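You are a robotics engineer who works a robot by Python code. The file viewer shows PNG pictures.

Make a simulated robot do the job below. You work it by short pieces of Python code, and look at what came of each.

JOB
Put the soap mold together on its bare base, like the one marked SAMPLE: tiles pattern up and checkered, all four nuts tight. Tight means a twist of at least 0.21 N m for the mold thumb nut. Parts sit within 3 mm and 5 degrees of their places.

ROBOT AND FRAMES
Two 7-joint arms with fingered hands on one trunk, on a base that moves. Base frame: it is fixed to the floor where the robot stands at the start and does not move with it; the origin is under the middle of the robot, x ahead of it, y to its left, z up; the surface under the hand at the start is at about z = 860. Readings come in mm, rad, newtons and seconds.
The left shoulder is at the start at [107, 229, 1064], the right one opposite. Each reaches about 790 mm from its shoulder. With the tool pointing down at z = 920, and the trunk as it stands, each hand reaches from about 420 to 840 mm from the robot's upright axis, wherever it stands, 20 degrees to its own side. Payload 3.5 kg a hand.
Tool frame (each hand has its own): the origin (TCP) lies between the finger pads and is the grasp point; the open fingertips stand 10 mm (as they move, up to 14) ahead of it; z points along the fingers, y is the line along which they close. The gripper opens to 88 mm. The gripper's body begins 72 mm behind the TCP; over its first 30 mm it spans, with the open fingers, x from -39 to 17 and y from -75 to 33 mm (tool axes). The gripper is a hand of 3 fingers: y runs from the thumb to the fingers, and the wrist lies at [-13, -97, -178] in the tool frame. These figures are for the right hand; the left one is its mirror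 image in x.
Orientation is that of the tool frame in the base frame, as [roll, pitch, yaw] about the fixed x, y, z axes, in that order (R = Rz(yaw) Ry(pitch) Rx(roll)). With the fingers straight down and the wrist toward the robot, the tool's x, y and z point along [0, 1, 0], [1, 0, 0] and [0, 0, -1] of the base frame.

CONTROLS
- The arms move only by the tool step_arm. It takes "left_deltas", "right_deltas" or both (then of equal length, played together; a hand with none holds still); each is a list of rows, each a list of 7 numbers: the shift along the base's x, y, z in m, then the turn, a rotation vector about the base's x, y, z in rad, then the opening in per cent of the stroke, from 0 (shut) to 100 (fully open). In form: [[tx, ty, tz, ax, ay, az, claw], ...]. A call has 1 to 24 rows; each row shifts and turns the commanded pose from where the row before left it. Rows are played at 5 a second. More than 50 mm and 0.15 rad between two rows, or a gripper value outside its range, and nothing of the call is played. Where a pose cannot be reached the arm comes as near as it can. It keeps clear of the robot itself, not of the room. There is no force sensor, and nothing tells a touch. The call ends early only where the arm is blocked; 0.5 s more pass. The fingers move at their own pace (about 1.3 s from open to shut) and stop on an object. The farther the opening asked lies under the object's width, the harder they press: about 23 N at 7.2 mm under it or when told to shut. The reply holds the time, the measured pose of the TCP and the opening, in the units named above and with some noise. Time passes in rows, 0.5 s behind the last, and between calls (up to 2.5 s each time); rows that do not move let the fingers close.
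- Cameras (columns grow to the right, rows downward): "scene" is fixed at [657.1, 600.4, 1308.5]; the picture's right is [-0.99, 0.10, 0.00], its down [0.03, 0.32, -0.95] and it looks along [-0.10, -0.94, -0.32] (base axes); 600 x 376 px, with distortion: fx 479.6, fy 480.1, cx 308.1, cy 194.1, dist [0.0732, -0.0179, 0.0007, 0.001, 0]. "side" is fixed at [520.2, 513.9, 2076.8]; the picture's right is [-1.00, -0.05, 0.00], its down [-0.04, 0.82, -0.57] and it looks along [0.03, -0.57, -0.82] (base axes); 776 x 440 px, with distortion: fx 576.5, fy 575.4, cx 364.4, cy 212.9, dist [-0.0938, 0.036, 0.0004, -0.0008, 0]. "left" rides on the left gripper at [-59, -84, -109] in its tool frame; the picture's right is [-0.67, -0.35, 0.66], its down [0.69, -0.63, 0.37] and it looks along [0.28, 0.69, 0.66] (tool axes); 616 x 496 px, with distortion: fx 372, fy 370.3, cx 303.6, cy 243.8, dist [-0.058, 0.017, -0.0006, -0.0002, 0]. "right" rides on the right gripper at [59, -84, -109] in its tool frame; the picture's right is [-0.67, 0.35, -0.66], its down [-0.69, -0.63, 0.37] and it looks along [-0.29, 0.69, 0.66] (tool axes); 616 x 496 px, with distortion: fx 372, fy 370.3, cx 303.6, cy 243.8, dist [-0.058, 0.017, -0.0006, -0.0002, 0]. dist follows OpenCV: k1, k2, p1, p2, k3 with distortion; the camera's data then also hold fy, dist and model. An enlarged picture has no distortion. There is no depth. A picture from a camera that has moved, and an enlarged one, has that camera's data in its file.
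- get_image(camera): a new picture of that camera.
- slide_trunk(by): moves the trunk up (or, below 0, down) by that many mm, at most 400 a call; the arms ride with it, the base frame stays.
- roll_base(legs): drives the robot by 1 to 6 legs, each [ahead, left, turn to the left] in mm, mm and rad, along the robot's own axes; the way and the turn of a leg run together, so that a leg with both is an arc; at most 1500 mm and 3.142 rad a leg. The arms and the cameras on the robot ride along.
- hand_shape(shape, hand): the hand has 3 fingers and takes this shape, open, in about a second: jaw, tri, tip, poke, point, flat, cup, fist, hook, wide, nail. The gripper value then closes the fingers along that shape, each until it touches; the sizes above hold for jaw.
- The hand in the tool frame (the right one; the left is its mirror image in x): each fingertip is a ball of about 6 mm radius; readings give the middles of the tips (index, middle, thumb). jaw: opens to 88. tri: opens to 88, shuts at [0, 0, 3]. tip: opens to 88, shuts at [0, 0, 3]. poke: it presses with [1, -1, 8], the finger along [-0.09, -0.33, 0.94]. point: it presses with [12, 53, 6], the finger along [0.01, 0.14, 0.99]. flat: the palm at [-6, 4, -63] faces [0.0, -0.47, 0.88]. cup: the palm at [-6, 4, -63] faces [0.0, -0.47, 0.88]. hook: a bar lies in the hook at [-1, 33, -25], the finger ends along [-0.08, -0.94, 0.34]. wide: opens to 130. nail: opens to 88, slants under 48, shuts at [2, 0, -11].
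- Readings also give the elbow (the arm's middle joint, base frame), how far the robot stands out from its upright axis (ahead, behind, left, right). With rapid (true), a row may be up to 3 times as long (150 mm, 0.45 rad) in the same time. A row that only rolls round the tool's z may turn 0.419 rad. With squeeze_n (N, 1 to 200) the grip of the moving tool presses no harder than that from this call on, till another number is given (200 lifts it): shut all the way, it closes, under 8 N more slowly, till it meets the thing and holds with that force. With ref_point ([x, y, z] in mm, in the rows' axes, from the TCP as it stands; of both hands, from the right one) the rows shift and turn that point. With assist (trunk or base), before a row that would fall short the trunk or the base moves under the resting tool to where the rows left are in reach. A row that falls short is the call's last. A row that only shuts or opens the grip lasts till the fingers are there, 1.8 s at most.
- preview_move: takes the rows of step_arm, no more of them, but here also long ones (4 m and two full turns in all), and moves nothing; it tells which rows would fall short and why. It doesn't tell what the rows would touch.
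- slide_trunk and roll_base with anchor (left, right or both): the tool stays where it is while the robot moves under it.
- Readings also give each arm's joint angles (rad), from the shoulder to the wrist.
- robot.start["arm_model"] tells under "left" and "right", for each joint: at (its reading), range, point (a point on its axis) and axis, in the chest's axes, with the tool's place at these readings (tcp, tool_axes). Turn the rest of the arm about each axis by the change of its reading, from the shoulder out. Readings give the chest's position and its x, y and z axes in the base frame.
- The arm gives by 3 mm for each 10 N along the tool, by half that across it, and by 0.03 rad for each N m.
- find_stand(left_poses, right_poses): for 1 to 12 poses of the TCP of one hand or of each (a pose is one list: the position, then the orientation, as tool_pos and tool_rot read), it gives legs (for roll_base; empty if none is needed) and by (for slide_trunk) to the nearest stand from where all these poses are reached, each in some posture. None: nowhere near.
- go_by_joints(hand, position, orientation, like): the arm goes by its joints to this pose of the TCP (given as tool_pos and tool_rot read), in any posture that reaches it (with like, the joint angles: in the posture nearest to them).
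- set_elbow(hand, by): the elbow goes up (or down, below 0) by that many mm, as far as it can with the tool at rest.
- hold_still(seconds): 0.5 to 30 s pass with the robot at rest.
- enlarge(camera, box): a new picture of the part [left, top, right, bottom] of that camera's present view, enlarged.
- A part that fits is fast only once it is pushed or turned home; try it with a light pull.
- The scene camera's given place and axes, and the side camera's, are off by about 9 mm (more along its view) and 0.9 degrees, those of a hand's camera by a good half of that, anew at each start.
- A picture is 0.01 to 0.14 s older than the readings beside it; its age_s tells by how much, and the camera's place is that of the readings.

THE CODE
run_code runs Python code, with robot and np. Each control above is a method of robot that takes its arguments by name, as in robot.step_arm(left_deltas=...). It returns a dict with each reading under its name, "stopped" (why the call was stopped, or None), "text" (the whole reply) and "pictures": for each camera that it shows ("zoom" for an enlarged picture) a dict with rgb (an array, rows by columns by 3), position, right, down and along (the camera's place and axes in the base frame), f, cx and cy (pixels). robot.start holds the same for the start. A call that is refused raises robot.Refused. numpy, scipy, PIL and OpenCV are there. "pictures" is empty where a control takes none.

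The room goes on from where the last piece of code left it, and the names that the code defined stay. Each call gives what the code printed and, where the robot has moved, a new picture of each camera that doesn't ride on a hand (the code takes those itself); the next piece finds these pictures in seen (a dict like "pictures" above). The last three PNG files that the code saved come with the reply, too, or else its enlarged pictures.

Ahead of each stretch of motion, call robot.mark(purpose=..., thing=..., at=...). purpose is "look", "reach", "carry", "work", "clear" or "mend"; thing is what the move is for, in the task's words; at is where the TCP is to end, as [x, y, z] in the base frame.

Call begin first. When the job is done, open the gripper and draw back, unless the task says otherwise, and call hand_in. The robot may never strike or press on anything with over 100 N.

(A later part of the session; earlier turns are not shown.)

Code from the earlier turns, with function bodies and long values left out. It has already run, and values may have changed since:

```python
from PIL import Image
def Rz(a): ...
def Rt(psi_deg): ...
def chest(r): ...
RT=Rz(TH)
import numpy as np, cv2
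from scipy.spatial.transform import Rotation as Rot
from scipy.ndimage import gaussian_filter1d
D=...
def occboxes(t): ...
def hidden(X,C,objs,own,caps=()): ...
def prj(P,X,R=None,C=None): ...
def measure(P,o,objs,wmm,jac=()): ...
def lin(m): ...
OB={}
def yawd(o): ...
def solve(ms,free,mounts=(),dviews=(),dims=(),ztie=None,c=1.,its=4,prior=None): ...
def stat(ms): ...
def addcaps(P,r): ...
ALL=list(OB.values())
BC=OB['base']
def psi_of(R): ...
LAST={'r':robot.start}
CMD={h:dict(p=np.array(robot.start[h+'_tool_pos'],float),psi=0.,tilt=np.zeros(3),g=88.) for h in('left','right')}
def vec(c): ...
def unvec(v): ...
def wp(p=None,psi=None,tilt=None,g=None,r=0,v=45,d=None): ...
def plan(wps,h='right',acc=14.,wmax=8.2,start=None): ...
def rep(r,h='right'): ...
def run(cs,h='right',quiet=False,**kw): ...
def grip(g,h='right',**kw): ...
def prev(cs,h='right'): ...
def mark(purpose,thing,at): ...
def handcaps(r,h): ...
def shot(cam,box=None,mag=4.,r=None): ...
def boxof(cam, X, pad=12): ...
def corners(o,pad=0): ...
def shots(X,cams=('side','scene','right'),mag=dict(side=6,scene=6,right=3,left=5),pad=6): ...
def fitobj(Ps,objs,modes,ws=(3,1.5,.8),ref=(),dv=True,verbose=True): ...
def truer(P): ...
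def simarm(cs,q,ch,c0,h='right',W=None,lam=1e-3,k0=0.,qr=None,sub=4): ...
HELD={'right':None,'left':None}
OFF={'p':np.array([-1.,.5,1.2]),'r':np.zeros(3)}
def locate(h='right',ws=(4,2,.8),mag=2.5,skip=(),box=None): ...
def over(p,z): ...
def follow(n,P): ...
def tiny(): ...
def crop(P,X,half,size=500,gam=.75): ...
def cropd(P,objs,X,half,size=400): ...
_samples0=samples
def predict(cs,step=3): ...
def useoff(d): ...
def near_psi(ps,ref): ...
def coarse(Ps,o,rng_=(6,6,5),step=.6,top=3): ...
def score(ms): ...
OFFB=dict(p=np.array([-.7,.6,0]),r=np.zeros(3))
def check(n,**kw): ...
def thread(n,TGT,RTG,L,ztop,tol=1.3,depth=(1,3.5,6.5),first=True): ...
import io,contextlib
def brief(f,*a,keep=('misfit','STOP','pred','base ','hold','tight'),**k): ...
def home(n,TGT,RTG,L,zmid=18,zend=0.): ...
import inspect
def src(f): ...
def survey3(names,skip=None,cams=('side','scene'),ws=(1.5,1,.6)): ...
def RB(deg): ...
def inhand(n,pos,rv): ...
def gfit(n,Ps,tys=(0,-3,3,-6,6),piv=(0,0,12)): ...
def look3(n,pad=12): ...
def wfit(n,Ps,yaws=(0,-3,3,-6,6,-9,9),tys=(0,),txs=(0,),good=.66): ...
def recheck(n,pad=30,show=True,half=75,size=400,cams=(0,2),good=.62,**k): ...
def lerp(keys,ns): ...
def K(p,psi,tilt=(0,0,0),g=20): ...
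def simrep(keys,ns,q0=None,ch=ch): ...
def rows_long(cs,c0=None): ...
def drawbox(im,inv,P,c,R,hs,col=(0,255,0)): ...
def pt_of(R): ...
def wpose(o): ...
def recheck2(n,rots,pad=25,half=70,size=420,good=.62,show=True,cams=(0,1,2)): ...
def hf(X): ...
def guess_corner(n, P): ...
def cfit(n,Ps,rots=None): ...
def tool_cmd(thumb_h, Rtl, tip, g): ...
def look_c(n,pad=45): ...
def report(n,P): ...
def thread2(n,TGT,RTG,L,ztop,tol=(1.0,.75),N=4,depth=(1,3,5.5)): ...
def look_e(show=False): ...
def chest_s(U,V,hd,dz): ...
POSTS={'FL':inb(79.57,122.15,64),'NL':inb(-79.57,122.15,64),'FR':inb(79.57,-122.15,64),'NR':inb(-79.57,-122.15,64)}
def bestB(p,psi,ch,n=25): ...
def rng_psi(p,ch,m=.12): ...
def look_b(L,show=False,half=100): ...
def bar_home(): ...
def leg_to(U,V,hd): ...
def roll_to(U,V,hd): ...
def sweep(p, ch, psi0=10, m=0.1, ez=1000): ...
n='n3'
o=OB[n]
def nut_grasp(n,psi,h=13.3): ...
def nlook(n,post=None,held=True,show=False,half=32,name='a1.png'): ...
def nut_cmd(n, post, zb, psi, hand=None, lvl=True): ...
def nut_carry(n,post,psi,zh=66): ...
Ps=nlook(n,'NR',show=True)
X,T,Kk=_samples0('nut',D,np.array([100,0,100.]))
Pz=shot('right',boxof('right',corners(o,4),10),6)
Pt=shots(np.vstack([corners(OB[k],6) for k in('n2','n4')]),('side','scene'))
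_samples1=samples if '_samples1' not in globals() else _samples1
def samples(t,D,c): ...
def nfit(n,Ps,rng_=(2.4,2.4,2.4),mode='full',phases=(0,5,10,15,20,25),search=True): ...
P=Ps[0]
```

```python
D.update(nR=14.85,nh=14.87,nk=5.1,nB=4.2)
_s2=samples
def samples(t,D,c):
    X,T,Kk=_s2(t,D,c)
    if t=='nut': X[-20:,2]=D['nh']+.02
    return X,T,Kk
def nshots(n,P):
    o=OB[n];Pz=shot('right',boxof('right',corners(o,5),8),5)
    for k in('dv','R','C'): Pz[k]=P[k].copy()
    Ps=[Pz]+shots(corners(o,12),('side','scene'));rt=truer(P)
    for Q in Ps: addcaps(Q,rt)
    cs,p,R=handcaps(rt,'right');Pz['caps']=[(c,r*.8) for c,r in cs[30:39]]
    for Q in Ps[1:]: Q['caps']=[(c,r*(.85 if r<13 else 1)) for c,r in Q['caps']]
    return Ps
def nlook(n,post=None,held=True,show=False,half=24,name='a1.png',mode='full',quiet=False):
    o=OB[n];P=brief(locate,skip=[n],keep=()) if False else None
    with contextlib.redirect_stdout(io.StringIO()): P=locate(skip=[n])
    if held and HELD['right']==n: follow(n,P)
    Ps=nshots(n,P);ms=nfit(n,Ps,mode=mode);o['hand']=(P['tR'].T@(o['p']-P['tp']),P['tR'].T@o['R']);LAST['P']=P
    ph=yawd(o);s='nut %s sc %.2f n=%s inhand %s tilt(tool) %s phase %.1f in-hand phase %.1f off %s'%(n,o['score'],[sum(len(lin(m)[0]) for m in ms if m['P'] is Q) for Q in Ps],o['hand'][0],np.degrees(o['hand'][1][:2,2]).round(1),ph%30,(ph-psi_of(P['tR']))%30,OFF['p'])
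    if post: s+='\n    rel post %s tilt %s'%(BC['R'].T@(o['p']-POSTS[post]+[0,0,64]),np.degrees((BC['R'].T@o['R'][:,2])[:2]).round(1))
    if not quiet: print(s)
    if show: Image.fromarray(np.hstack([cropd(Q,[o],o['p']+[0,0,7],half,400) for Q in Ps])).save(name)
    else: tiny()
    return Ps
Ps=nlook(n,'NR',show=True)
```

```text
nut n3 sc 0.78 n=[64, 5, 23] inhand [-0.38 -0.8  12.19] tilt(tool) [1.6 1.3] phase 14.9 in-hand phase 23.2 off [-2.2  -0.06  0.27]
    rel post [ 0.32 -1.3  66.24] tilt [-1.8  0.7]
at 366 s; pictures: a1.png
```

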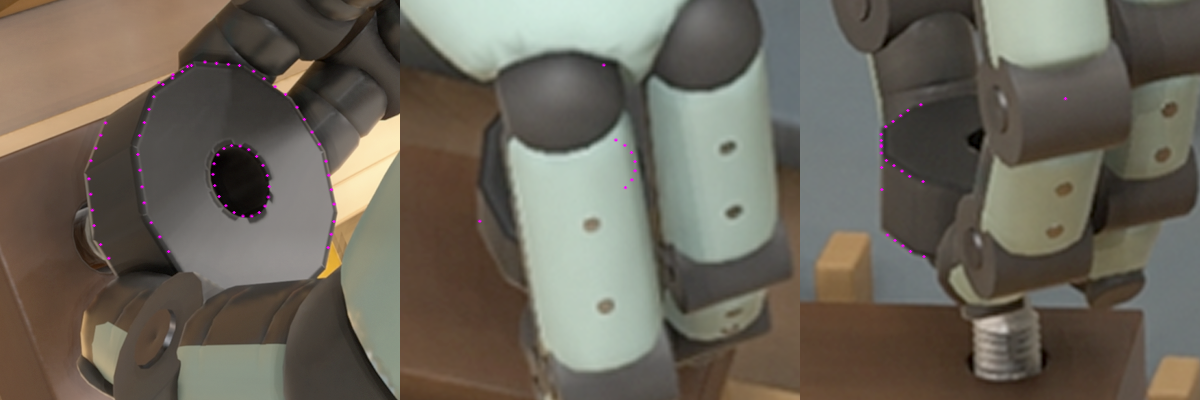

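```python
def to_cmd(c,ts=(.4,.85,1.),**kw):
    c0=CMD['right'];return run([unvec(vec(c0)+(vec(c)-vec(c0))*t)|{'g':c0['g']} for t in ts],**kw)
def relpost(n,post): return BC['R'].T@(OB[n]['p']-POSTS[post]+[0,0,64])
def nut_shift(n,post,zb,gain=1.):
    d=POSTS[post]+[0,0,zb-64]-OB[n]['p'];d[:2]*=gain;return dict(CMD['right'],p=CMD['right']['p']+d)
post='NR'
to_cmd(nut_shift(n,post,61.3));Ps=nlook(n,post)
if np.linalg.norm(relpost(n,post)[:2])>.7: to_cmd(nut_shift(n,post,61.,.8),(1.,));Ps=nlook(n,post)
c=nut_shift(n,post,60.3,.7);run([c,dict(c,p=c['p']-[0,0,1.8]),dict(c,p=c['p']-[0,0,3.3])]);Ps=nlook(n,post,show=True)
```

```text
t367.3 p [ 648.5 -185.8  953.6] err [-2.49  0.91  0.38] rot [-0.06  0.38 -0.08] w 23.6 q [ 1.54  0.89 -1.02  1.2   2.78 -2.01 -0.74] elb [ 487. -289. 1097.] 
nut n3 sc 0.73 n=[64, 5, 22] inhand [-0.36 -0.96 12.13] tilt(tool) [1.4 1.5] phase 15.7 in-hand phase 23.6 off [-3.31 -0.12 -0.03]
    rel post [-1.   -0.37 61.05] tilt [-1.9  0.7]
t367.6 p [ 648.6 -185.7  953.5] err [-3.23  0.85  0.34] rot [-0.06  0.38 -0.08] w 23.6 q [ 1.54  0.89 -1.02  1.2   2.78 -2.01 -0.74] elb [ 487. -289. 1097.] 
nut n3 sc 0.74 n=[65, 5, 23] inhand [-0.31 -0.9  12.11] tilt(tool) [1.4 1.2] phase 15.6 in-hand phase 23.5 off [-4.06 -0.24 -0.19]
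    rel post [-0.99 -0.31 60.86] tilt [-1.7  0.6]
t368.5 p [ 648.5 -186.7  949.1] err [-4.05 -0.24 -0.2 ] rot [ 0.05  0.43 -0.08] w 23.5 q [ 1.54  0.88 -1.01  1.2   2.77 -2.   -0.74] elb [ 490. -287. 1092.] 
nut n3 sc 0.72 n=[64, 4, 22] inhand [-0.29 -0.81 12.22] tilt(tool) [-0.1  0.4] phase 15.2 in-hand phase 23.2 off [-3.66  0.08  0.16]
    rel post [-0.03  0.36 57.24] tilt [0.1 0.7]
at 368 s; pictures: scene, side, a1.png
```

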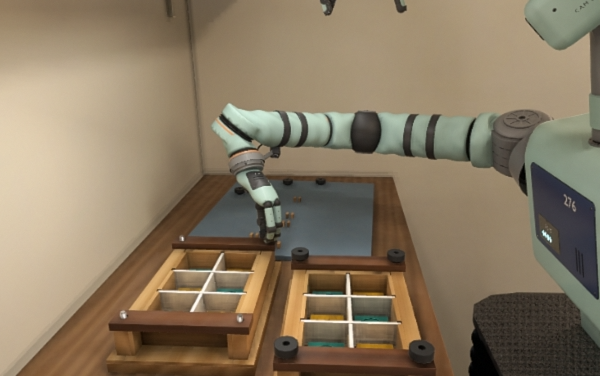

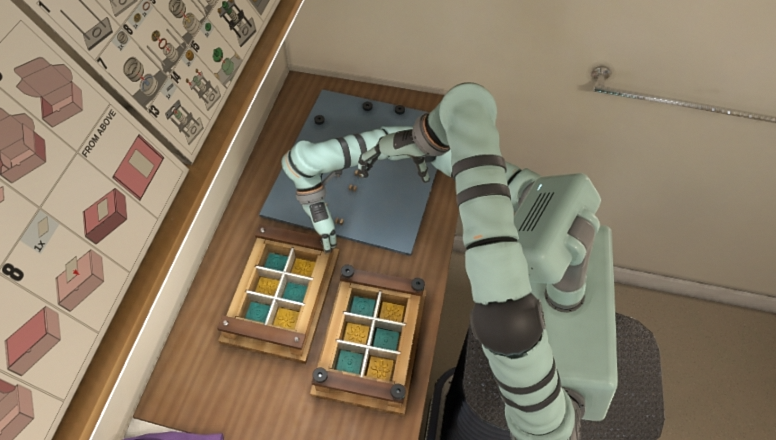

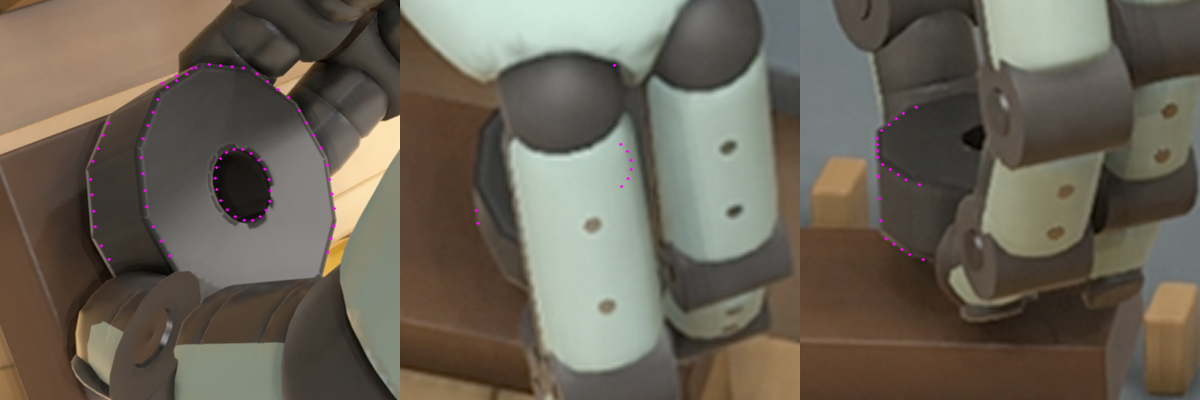

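```python
c0=CMD['right'];print(c0,LAST['r']["right joints allow a turn about the tool's z of"])
cs=[dict(c0,psi=c0['psi']-10*k) for k in range(1,23)]
print(robot.preview_move(right_deltas=rows_long(cs))['text'])
out=simarm(cs,LAST['r']['right_joint angles'],chest(LAST['r']),c0)
for c,(q,e,er) in list(zip(cs,out))[1::2]: print(round(c['psi']),q,(RT.T@e).round(),round(er,1))
print(LAST['r']['left_tool_pos'],RT.T@LAST['r']['left_tool_pos'])
```

```text
{'p': array([ 652.55, -186.46,  949.3 ]), 'psi': 111.99994372615633, 'tilt': array([-0., -0.,  0.]), 'g': 19.0} [3.84, -0.175]
every row is in reach
right fingertips at the last pose, as now bent (base frame): [[649.0, -203.0, 945.0], [636.0, -199.0, 947.0], [656.0, -167.0, 947.0]]
92 [ 1.47  1.   -0.98  1.39  2.57 -1.68 -0.56] [ 472. -323. 1089.] 0.0
72 [ 1.44  1.1  -1.    1.58  2.34 -1.39 -0.28] [ 453. -349. 1095.] 0.0
52 [ 1.47  1.19 -1.06  1.75  2.06 -1.18  0.12] [ 439. -365. 1109.] 0.0
32 [ 1.53  1.23 -1.15  1.88  1.76 -1.13  0.66] [ 434. -370. 1124.] 0.0
12 [ 1.6   1.22 -1.23  1.97  1.56 -1.28  1.24] [ 440. -362. 1136.] 0.0
-8 [ 1.69  1.15 -1.32  2.    1.53 -1.53  1.77] [ 454. -342. 1148.] 0.0
-28 [ 1.81  1.06 -1.43  1.96  1.65 -1.79  2.24] [ 470. -314. 1165.] 0.0
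-48 [ 1.93  0.96 -1.56  1.87  1.86 -1.98  2.66] [ 483. -279. 1185.] 0.0
-68 [ 2.1   0.84 -1.79  1.72  2.11 -2.    2.96] [ 486. -235. 1220.] 0.0
-88 [ 2.38  0.6  -2.25  1.54  2.45 -1.72  2.97] [ 469. -155. 1275.] 0.0
-108 [ 2.46  0.41 -2.54  1.38  2.83 -1.64  2.97] [ 458. -100. 1281.] 5.0
[504.4, -88.8, 1325.5] [ 512.14    3.71 1325.5 ]
at 368 s; pictures: scene, side
```

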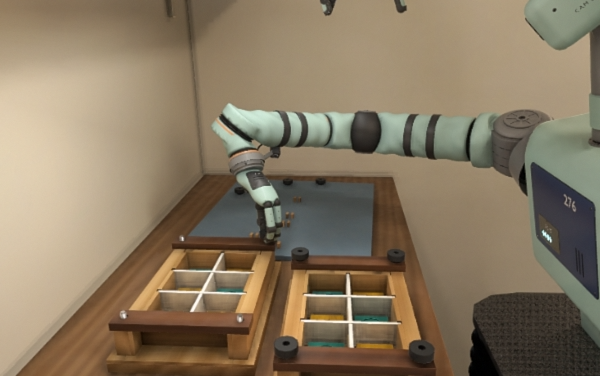

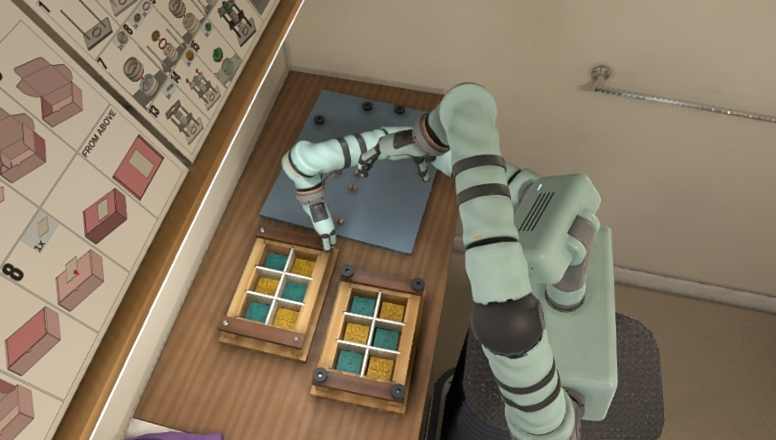

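```python
def roll_rows(psi_to,rate=14.,d0=(0,0,0),d1=(0,0,0),g=None,g1=None):
    # first and last rows are short and may shift; those between are pure rolls
    c=dict(CMD['right']);tot=psi_to-c['psi'];sg=np.sign(tot);a=abs(tot);cs=[]
    if g is not None: c['g']=g
    e=min(7.,a/2);k=int(np.ceil((a-2*e)/rate-1e-6));st=[e]+([(a-2*e)/k]*k if k else [])+[e]
    for i,s in enumerate(st):
        c=dict(c,psi=c['psi']+sg*s)
        if i==0: c['p']=c['p']+np.array(d0,float)
        if i==len(st)-1: c['p']=c['p']+np.array(d1,float)
        cs.append(c)
    return cs
mark('work','thumb nut',POSTS[post]+[0,0,1])
r=run(roll_rows(26,11.,d0=(0,0,-0.8),d1=(0,0,-0.2)));Ps=nlook(n,post,show=True)
```

```text
t370.8 p [ 649.7 -186.5  948.5] err [-2.85 -0.04  0.2 ] rot [ 0.52 -0.01 -0.21] w 23.5 q [ 1.58  1.25 -1.21  1.92  1.68 -1.13  0.84] elb [ 432. -371. 1133.] 
nut n3 sc 0.65 n=[64, 68, 67] inhand [-0.76 -0.67 11.21] tilt(tool) [-0.2 -0.3] phase 22.7 in-hand phase 26.9 off [-2.92  0.12  0.15]
    rel post [-0.03  0.17 57.24] tilt [-0.3 -0.6]
at 371 s; pictures: scene, side, a1.png
```

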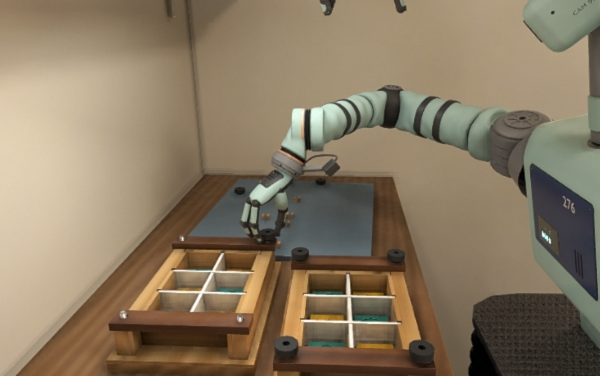

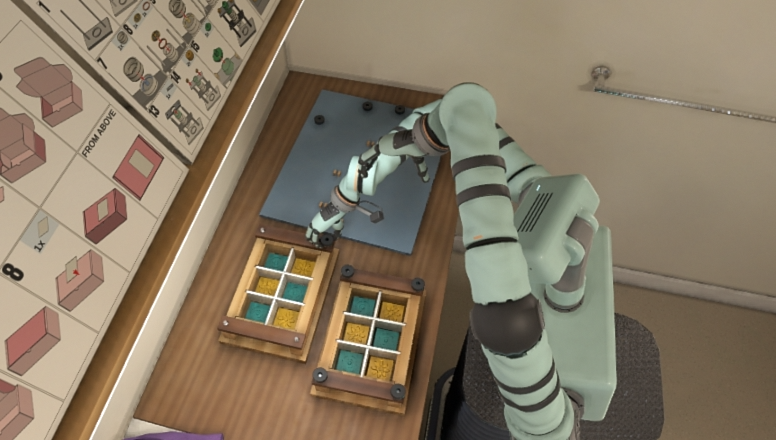

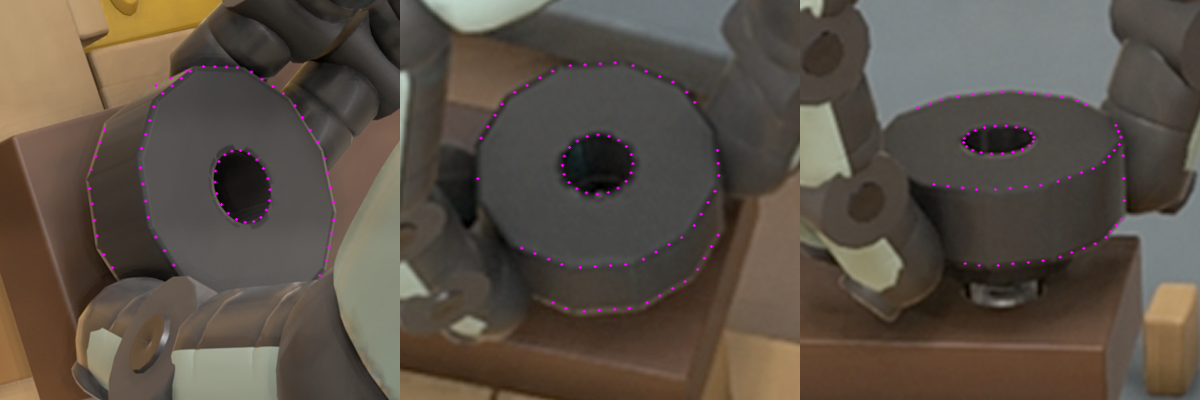

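```python
r=run(roll_rows(-58,14.,d1=(0,0,-0.1)));Ps=nlook(n,post,show=True)
```

```text
t372.6 p [ 650.4 -187.7  948.6] err [-2.15 -1.24  0.4 ] rot [ 0.09 -0.41 -0.43] w 24.4 q [ 1.98  0.9  -1.65  1.8   1.97 -2.02  2.85] elb [ 486. -261. 1201.] 
nut n3 sc 0.61 n=[63, 25, 57] inhand [-0.37 -0.28 10.7 ] tilt(tool) [ 0. -0.] phase 26.7 in-hand phase 25.1 off [-2.51 -0.45 -0.29]
    rel post [ 0.17  0.61 57.21] tilt [-0.4 -0.1]
at 373 s; pictures: scene, side, a1.png
```

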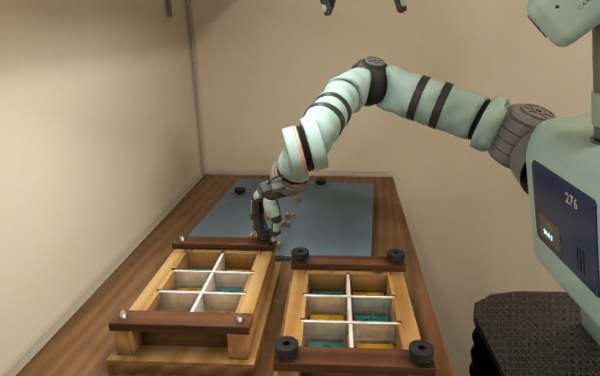

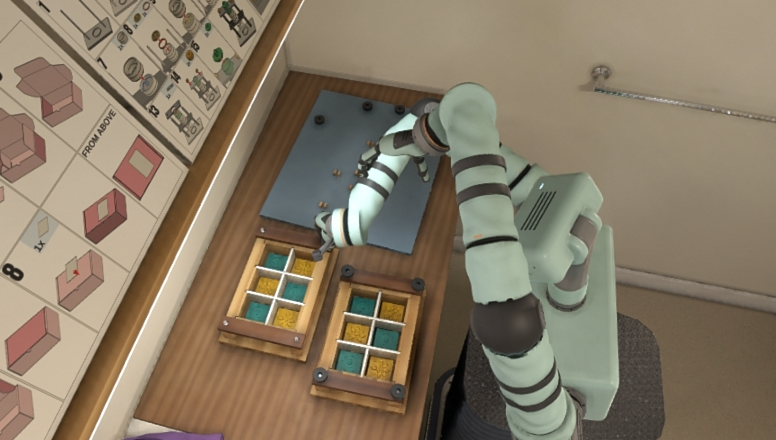

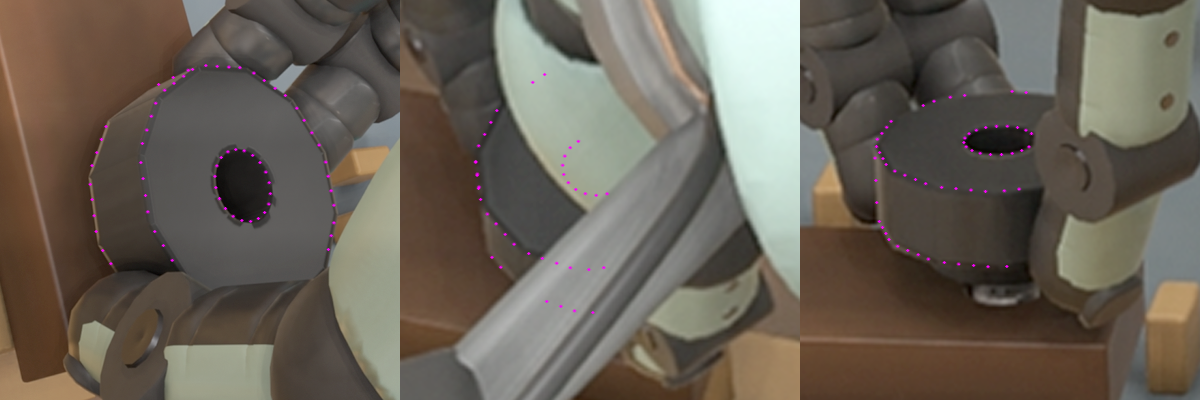

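```python
def back(psi_to,dz=0.,gopen=40,rate=20.,d=None):
    c=dict(CMD['right'],g=gopen);HELD['right']=None
    d=np.array([0,0,dz]) if d is None else d
    return run([c]+roll_rows(psi_to,rate,d1=d,g=gopen))
r=back(112,dz=1.3);Ps=nlook(n,post,show=True)
```

```text
t376.1 p [ 649.3 -186.2  949.4] err [-3.25  0.26 -0.1 ] rot [ 0.5   0.24 -0.25] w 39.8 q [ 1.53  0.89 -1.02  1.2   2.77 -1.99 -0.76] elb [ 485. -290. 1094.] 
nut n3 sc 0.70 n=[79, 10, 33] inhand [-0.54 -1.19 13.03] tilt(tool) [-0.1  0.9] phase 25.7 in-hand phase 3.9 off [-3.95  0.33  0.1 ]
    rel post [ 0.05  0.5  56.57] tilt [-0.3  0.5]
at 376 s; pictures: scene, side, a1.png
```

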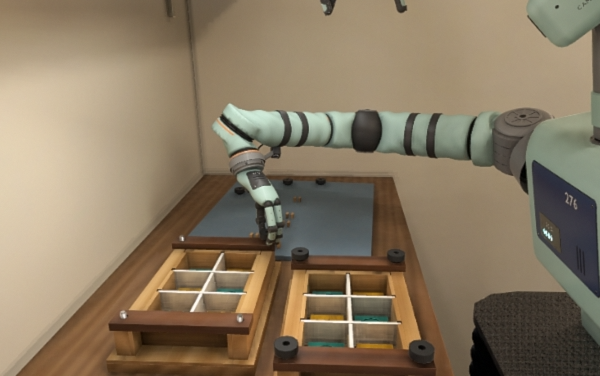

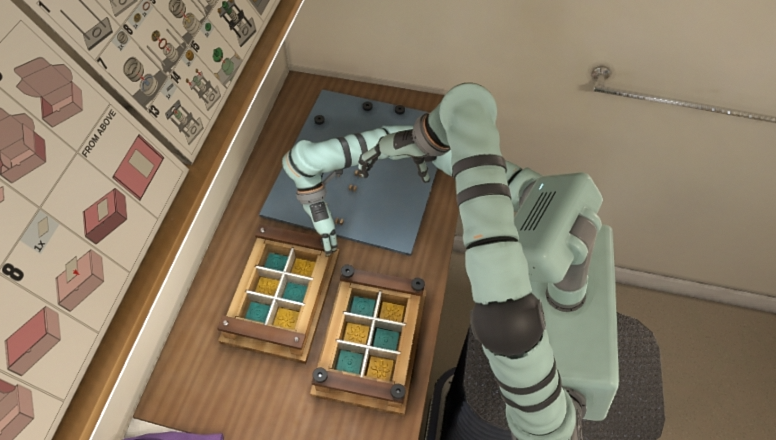

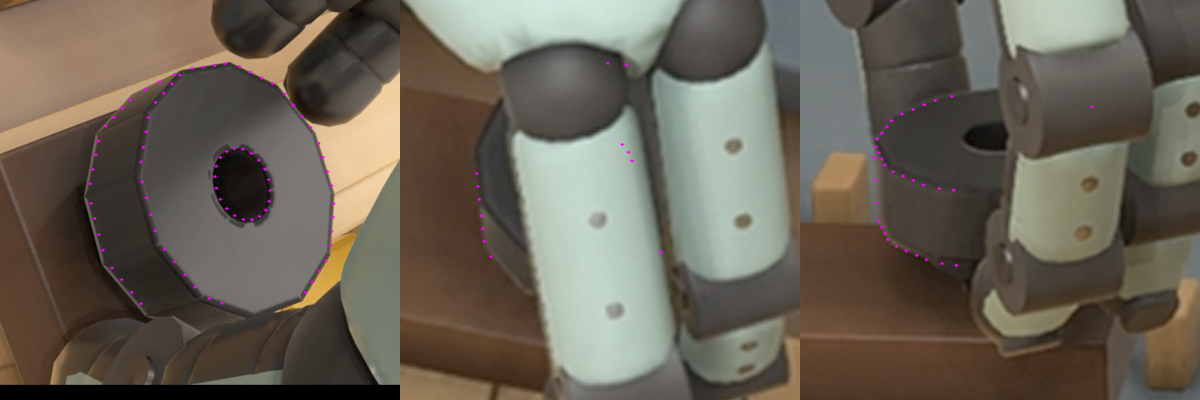

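```python
def cycle(n,post,hi,lo,gclose=19,N=8,rate=15.8,rrate=21.,gopen=39,hz=13.0,pitch=1.3,last=False):
    o=OB[n];P=LAST['P'];c0=dict(CMD['right']);ch_=abs(hi-lo)/360*pitch
    want=POSTS[post]+[0,0,o['p'][2]-POSTS[post][2]+hz]+BC['R']@NBIAS-Rt(c0['psi'])@[-.3,-.6,0]
    d=want-P['tp'];d=np.where(np.abs(d)>.5,d*.7,0.)
    cs=[dict(c0,g=gclose)];CMD['right']=cs[-1]
    cs+=roll_rows(lo,rate,d0=(d[0],d[1],-ch_/2),d1=(0,0,-ch_/2));CMD['right']=cs[-1]
    if not last:
        cs.append(dict(cs[-1],g=gopen));CMD['right']=cs[-1]
        cs+=roll_rows(hi,rrate,d1=(0,0,d[2]))
    CMD['right']=c0;assert len(cs)<=24,len(cs)
    r=run(cs,squeeze_n=N);assert not r['stopped'],r['stopped'];return r
NBIAS=np.array([0,0.3,0]);LOG={}
def spin(n,post,hi,lo,zstop=53.1,kmax=4,**kw):
    for k in range(kmax):
        z0=relpost(n,post)[2]
        if z0<zstop: break
        cycle(n,post,hi,lo,**kw);Ps=nlook(n,post,held=False,quiet=True);o=OB[n];z1=relpost(n,post)
        print('   z %.2f -> %s sc %.2f phase %.1f inhand %s'%(z0,z1,o['score'],yawd(o)%30,o['hand'][0]));LOG.setdefault(n,[]).append(z1[2])
        if o['score']<.5 or z0-z1[2]<.15*abs(hi-lo)/170 or np.linalg.norm(z1[:2])>1.5: print('CHECK');break
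    Image.fromarray(np.hstack([cropd(Q,[OB[n]],OB[n]['p']+[0,0,7],24,350) for Q in Ps])).save('a1.png')
spin(n,post,112,-58,kmax=2,rrate=22.)
```

```text
Traceback (most recent call last):
  File "code214", line 22, in <module>
    spin(n,post,112,-58,kmax=2,rrate=22.)
    ~~~~^^^^^^^^^^^^^^^^^^^^^^^^^^^^^^^^^
  File "code214", line 18, in spin
    cycle(n,post,hi,lo,**kw);Ps=nlook(n,post,held=False,quiet=True);o=OB[n];z1=relpost(n,post)
    ~~~~~^^^^^^^^^^^^^^^^^^^
  File "code214", line 12, in cycle
    r=run(cs,squeeze_n=N);assert not r['stopped'],r['stopped'];return r
AttributeError: 'dict' object has no attribute 'append'
at 383 s; pictures: scene, side
```

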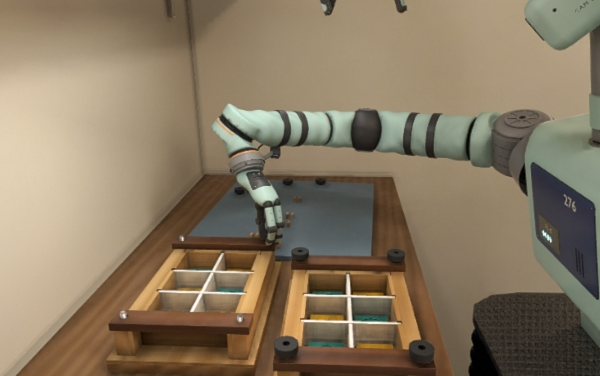

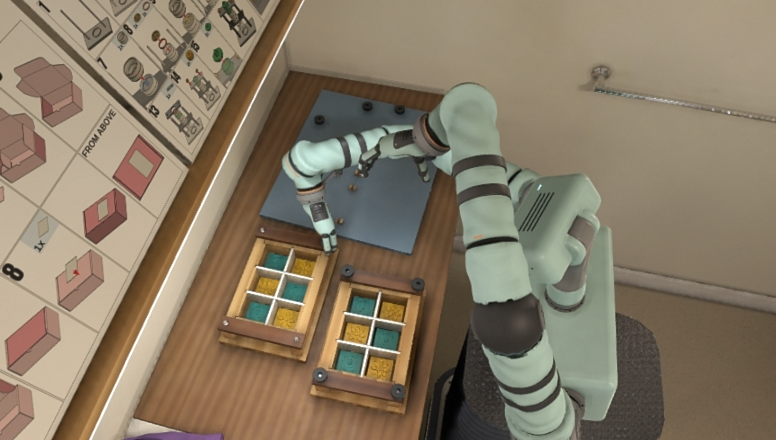

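```python
LOG=[];NLOG={}
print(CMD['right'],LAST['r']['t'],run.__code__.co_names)
import dis
print([ (i.opname,i.argval) for i in dis.get_instructions(run) if i.opname.startswith(('LOAD_GLOBAL','STORE_SUBSCR','LOAD_ATTR','LOAD_METHOD','LOAD_CONST'))])
```

```text
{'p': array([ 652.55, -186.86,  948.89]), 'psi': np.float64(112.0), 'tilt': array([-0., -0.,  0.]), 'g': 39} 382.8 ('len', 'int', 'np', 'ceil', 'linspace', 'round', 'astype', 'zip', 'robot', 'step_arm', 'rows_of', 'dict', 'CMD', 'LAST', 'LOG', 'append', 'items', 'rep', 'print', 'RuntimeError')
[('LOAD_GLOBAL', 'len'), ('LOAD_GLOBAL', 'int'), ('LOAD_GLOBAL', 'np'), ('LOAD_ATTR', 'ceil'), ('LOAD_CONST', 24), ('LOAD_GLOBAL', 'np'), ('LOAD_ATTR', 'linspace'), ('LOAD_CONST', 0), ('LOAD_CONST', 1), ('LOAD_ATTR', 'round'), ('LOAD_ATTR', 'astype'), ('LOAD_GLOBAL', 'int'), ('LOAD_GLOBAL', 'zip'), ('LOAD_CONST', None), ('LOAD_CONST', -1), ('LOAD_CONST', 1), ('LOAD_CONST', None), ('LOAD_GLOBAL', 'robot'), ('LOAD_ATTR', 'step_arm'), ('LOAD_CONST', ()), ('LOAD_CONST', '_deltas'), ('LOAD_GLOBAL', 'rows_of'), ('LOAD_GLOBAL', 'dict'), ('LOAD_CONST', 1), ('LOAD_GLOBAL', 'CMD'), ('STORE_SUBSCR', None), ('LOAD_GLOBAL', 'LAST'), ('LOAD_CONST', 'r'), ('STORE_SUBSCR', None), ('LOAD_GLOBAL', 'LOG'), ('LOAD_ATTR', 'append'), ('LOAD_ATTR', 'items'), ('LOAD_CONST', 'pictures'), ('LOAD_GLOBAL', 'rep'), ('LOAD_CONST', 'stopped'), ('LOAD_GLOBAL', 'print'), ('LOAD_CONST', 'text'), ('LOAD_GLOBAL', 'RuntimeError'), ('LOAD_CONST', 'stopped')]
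at 383 s; pictures: none, as the robot has not moved
```

```python
print(LAST['r']['stopped']);rep(LAST['r'])
def spin(n,post,hi,lo,zstop=53.1,kmax=4,**kw):
    Ps=None
    for k in range(kmax):
        z0=relpost(n,post)[2]
        if z0<zstop: break
        cycle(n,post,hi,lo,**kw);Ps=nlook(n,post,held=False,quiet=True);o=OB[n];z1=relpost(n,post)
        print('   z %.2f -> %s sc %.2f phase %.1f inhand %s'%(z0,z1,o['score'],yawd(o)%30,o['hand'][0]));NLOG.setdefault(n,[]).append(z1[2])
        if o['score']<.5 or z0-z1[2]<.15*abs(hi-lo)/170 or np.linalg.norm(z1[:2])>1.5: print('CHECK');break
    if Ps: Image.fromarray(np.hstack([cropd(Q,[OB[n]],OB[n]['p']+[0,0,7],24,350) for Q in Ps])).save('a1.png')
Ps=nlook(n,post,held=False)
if relpost(n,post)[2]<56.3: spin(n,post,112,-58,kmax=2,rrate=22.)
```

```text
None
t382.8 p [ 648.2 -186.   948.4] err [-4.35  0.86 -0.49] rot [0.36 0.12 0.09] w 38.9 q [ 1.55  0.89 -1.05  1.2   2.79 -1.98 -0.78] elb [ 490. -290. 1094.] 
nut n3 sc 0.70 n=[86, 10, 26] inhand [-0.32 -0.5  13.02] tilt(tool) [0.1 0.8] phase 14.4 in-hand phase 22.3 off [-3.52  0.23  0.11]
    rel post [ 0.04  0.52 55.98] tilt [-0.5  0.5]
t389.8 p [ 649.1 -186.7  947.2] err [-3.45  0.16 -1.07] rot [ 0.08  0.19 -0.19] w 37.5 q [ 1.55  0.89 -1.05  1.2   2.78 -1.97 -0.78] elb [ 488. -292. 1096.] 
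   z 55.98 -> [ 0.02  0.49 55.42] sc 0.70 phase 24.8 inhand [-0.55 -0.75 12.8 ]
t396.5 p [ 650.  -186.1  947.6] err [-2.55  0.76 -0.06] rot [ 0.37  0.56 -0.02] w 38.4 q [ 1.55  0.89 -1.07  1.19  2.79 -1.97 -0.79] elb [ 488. -292. 1099.] 
   z 55.42 -> [-0.02  0.33 54.98] sc 0.70 phase 14.5 inhand [ 0.09 -0.8  12.31]
at 396 s; pictures: scene, side, a1.png
```

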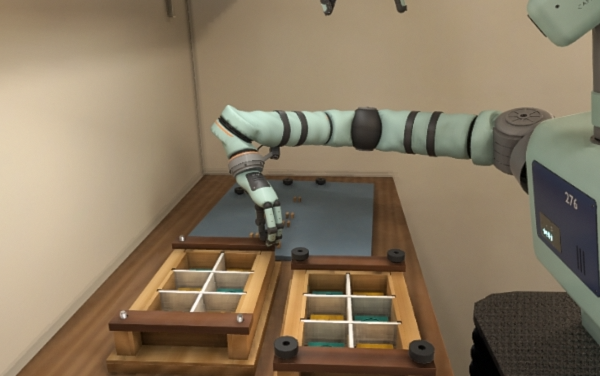

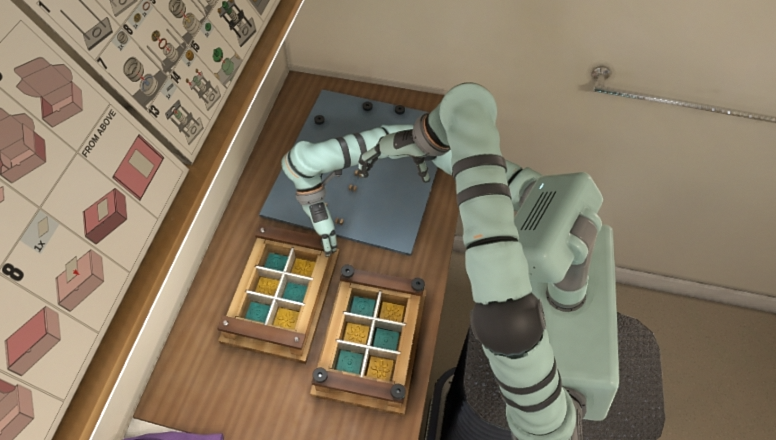

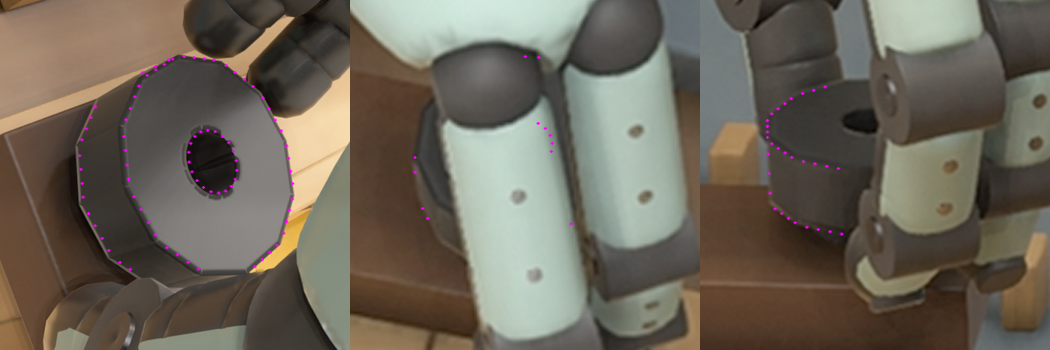

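```python
spin(n,post,112,-58,kmax=4,rrate=22.,zstop=52.95,hz=13.3)
```

```text
t403.4 p [ 650.3 -186.2  947.3] err [-2.25  0.66 -0.44] rot [ 0.53  0.31 -0.25] w 37.8 q [ 1.58  0.91 -1.11  1.2   2.81 -1.94 -0.81] elb [ 489. -292. 1103.] 
   z 54.98 -> [ 0.11  0.56 54.18] sc 0.71 phase 25.8 inhand [ 0.06 -0.44 12.83]
t410.1 p [ 648.5 -188.3  947.3] err [-3.63 -1.44  0.17] rot [ 0.28  0.34 -0.14] w 39.1 q [ 1.57  0.9  -1.1   1.2   2.8  -1.94 -0.81] elb [ 487. -292. 1103.] 
   z 54.18 -> [-0.09  0.38 53.77] sc 0.74 phase 14.1 inhand [-0.83 -0.16 13.21]
t417.0 p [ 647.  -187.2  946.2] err [-5.13 -0.72 -0.31] rot [ 0.18  0.42 -0.14] w 39.2 q [ 1.57  0.9  -1.11  1.2   2.8  -1.94 -0.81] elb [ 489. -288. 1100.] 
   z 53.77 -> [-0.13  0.37 53.22] sc 0.72 phase 25.6 inhand [-0.73 -1.06 12.9 ]
t423.7 p [ 649.2 -185.6  945.8] err [-3.36  0.88 -0.1 ] rot [ 0.32  0.54 -0.2 ] w 39.5 q [ 1.58  0.9  -1.12  1.19  2.81 -1.93 -0.82] elb [ 490. -289. 1101.] 
   z 53.22 -> [-0.01  0.39 52.59] sc 0.70 phase 13.0 inhand [-0.07 -0.88 13.6 ]
at 424 s; pictures: scene, side, a1.png
```

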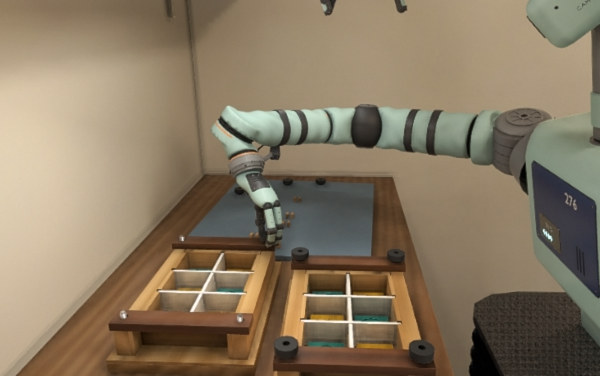

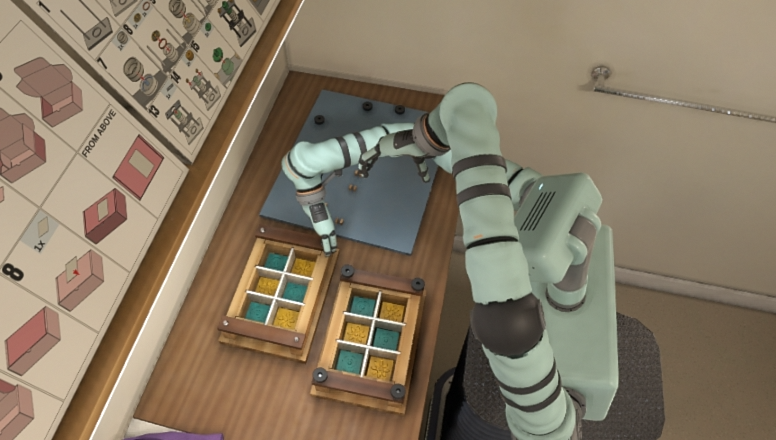

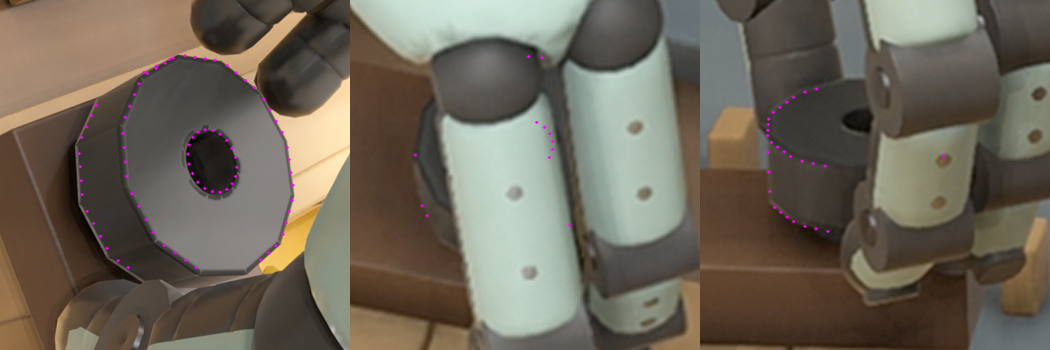

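```python
def tstate(n,post):
    Ps=nlook(n,post,held=False,quiet=True);o=OB[n];r=LAST['r'];P=LAST['P']
    return dict(ph=yawd(o)%30,psi=psi_of(P['tR']),cmd=CMD['right']['psi'],z=relpost(n,post)[2],xy=relpost(n,post)[:2],sc=o['score'],tips=np.array(r['right_fingertips']),w=r['right_width'],ih=o['hand'][0],Ps=Ps,off=OFF['p'].copy())
def tshow(s,s0=None):
    lag=(s['psi']-s['cmd']+180)%360-180
    t='cmd %.0f lag %.2f z %.2f xy %s sc %.2f w %.1f tipx %s ih %s'%(s['cmd'],lag,s['z'],s['xy'].round(1),s['sc'],s['w'],s['tips'][:,0],s['ih'].round(1))
    if s0: dn=(s0['ph']-s['ph']+3)%30-3;t+=' | hand %.1f nut %.1f'%(s0['cmd']-s['cmd'],dn);s['dn']=dn
    print(t)
def tturn(n,post,deg,s0,dz=0.):
    c=CMD['right'];k=int(np.ceil(deg/8.));r=run([dict(c,psi=c['psi']-deg*(i+1)/k,p=c['p']-[0,0,dz*(i+1)/k]) for i in range(k)],quiet=True)
    s=tstate(n,post);tshow(s,s0);return s
mark('work','thumb nut',POSTS[post]+[0,0,1])
r=grip(10,squeeze_n=200,quiet=True);s=tstate(n,post);tshow(s);SS=[s]
for k in range(5):
    s=tturn(n,post,23,s,.08);SS.append(s)
    if s['dn']<15: break
Image.fromarray(np.hstack([cropd(Q,[o],o['p']+[0,0,7],26,400) for Q in s['Ps']])).save('a1.png')
```

```text
cmd 112 lag -0.31 z 52.71 xy [-0.1  0.3] sc 0.74 w 22.7 tipx [ 4.4 -9.1 -1. ] ih [ 0.1  0.1 12.8]
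cmd 89 lag -0.28 z 53.16 xy [-0.2 -0.2] sc 0.75 w 21.8 tipx [ 4.4 -9.1 -1. ] ih [ 0.  -0.7 12.3] | hand 23.0 nut 23.6
cmd 66 lag -0.23 z 52.95 xy [ 0.  -0.1] sc 0.63 w 21.3 tipx [ 4.  -9.1 -1.5] ih [-0.4 -0.8 12.5] | hand 23.0 nut 11.7
at 427 s; pictures: scene, side, a1.png
```

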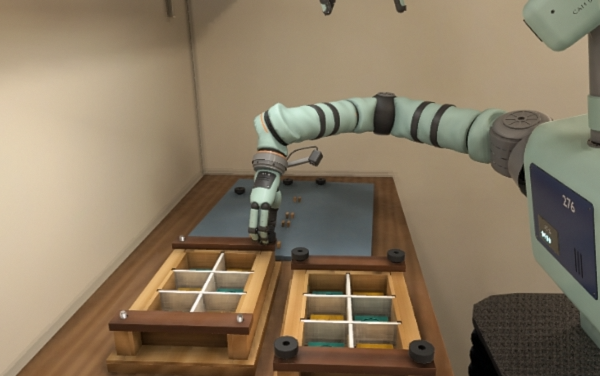

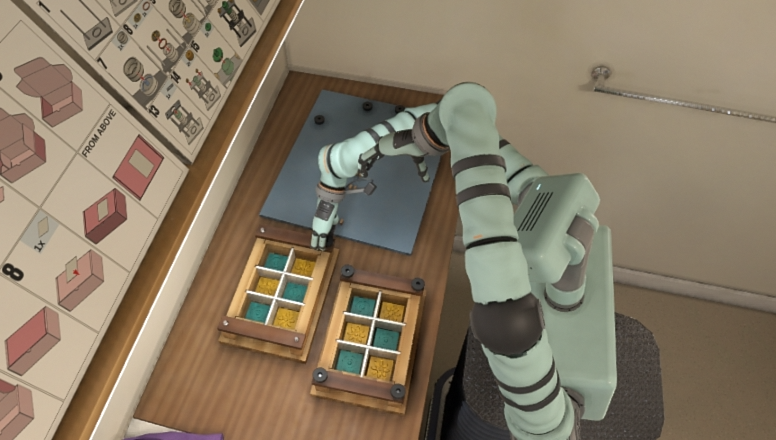

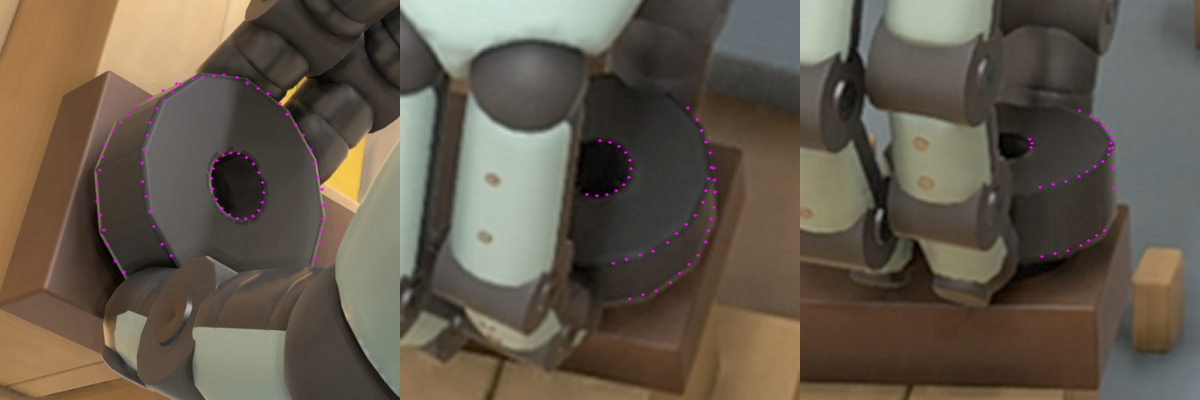

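```python
def phase12(Q,p,dbg=False):
    # angle (mod 30) of the nut's corners from the top rim, in the hand camera
    th=np.radians(np.arange(0,360,1.5));rr=np.arange(13.0,16.6,.04);u=np.stack([np.cos(th),np.sin(th),0*th],1)
    X=p+[0,0,D['nh']]+u[:,None]*rr[None,:,None];uv=prj(Q,X.reshape(-1,3))[0].reshape(len(th),len(rr),2).astype(np.float32)
    im=cv2.remap(cv2.GaussianBlur(np.sqrt(Q['rgb'].astype(np.float32)),(0,0),1.2),uv[...,0],uv[...,1],cv2.INTER_LINEAR,borderMode=cv2.BORDER_REPLICATE)
    G=np.linalg.norm(gaussian_filter1d(im,2.5,axis=1,order=1),axis=-1);G=G/(G.mean(1,keepdims=True)+.004)
    ok=~hidden(X[:,45],Q['C'],[],OB[n],Q['caps']);idx=np.where(ok)[0]
    # per 60-degree sector the best radial offset; summed over sectors
    phs=np.arange(0,30,.5);S=np.zeros(len(phs));offs=np.arange(-.7,.71,.04)
    sec=[idx[(th[idx]>=a)&(th[idx]<a+np.pi/4)] for a in np.arange(8)*np.pi/4];sec=[s_ for s_ in sec if len(s_)>=20]
    for k,ph in enumerate(phs):
        for s_ in sec:
            a=(th[s_]-np.radians(ph))%(np.pi/6)-np.pi/12;r_=D['nR']*np.cos(np.pi/12)/np.cos(a);tt=(th[s_]-th[s_].mean())
            best=0
            for sl in(-.4,-.2,0,.2,.4):
                j=np.clip(np.round((r_[None]+sl*tt[None]+offs[:,None]-13)/.04).astype(int),0,len(rr)-1);best=max(best,G[s_[None],j].sum(1).max())
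            S[k]+=best
    k=S.argmax();c=(S.max()-S.min())/S.mean()
    if dbg: return phs[k],c,np.clip(G.T*60,0,255).astype(np.uint8)
    return phs[k],c
for s_ in SS:
    p_=POSTS[post]+BC['R']@[*s_['xy'],s_['z']-64];a=phase12(s_['Ps'][0],p_,True);print(s_['cmd'],round(s_['ph'],1),a[:2]);s_['im']=a[2]
Image.fromarray(cv2.resize(np.vstack([s_['im'] for s_ in SS]),None,fx=4,fy=1.5)).save('a1.png')
Image.fromarray(np.hstack([crop(s_['Ps'][0],POSTS[post]+[0,0,-2],22,400,.6)[0] for s_ in SS])).save('a2.png')
```

```text
112.0 13.7 (np.float64(11.5), np.float64(0.4446653158148794))
89.0 20.1 (np.float64(20.0), np.float64(0.5130284196231368))
66.0 8.4 (np.float64(28.5), np.float64(0.4519646766202109))
at 427 s; pictures: a1.png, a2.png
```

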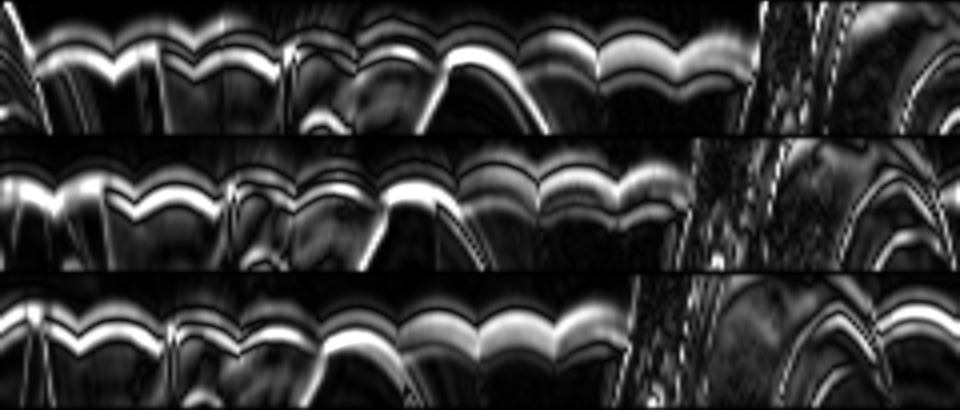

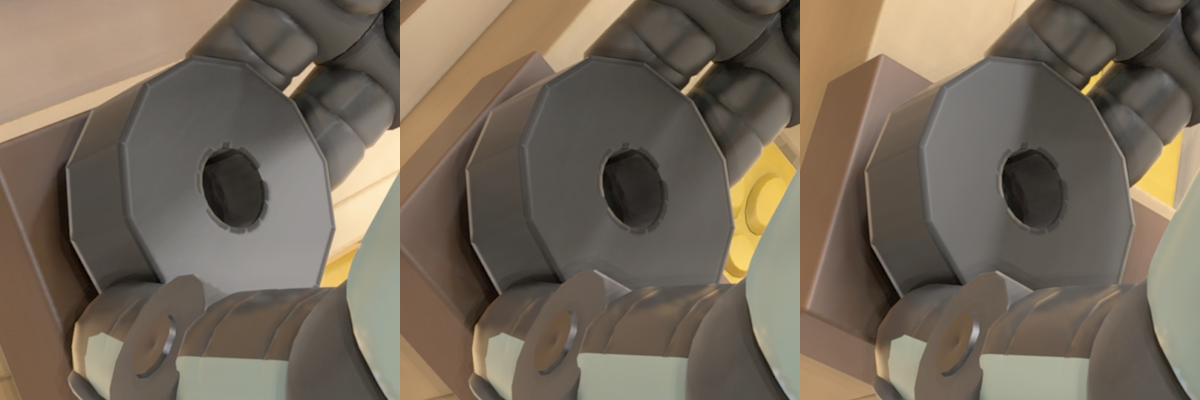

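```python
_tstate=tstate
def tstate(n,post):
    s=_tstate(n,post);s['ph'],s['pc']=phase12(s['Ps'][0],OB[n]['p']);return s
s['ph']=28.5
while CMD['right']['psi']-23>-62:
    s=tturn(n,post,23,s,.08);SS.append(s)
    if s['dn']<15: break
Image.fromarray(np.hstack([crop(s_['Ps'][0],POSTS[post]+[0,0,-2],22,300,.6)[0] for s_ in SS[-4:]])).save('a1.png')
```

```text
cmd 43 lag -0.19 z 52.73 xy [-0.2  0.3] sc 0.64 w 20.8 tipx [ 5.9 -8.4 -4.3] ih [-0.5 -0.3 12.6] | hand 23.0 nut 15.0
cmd 20 lag 0.03 z 52.55 xy [-0.   0.1] sc 0.60 w 21.1 tipx [  6.1 -10.   -1.9] ih [-0.4 -0.2 12.5] | hand 23.0 nut -2.0
at 429 s; pictures: scene, side, a1.png
```

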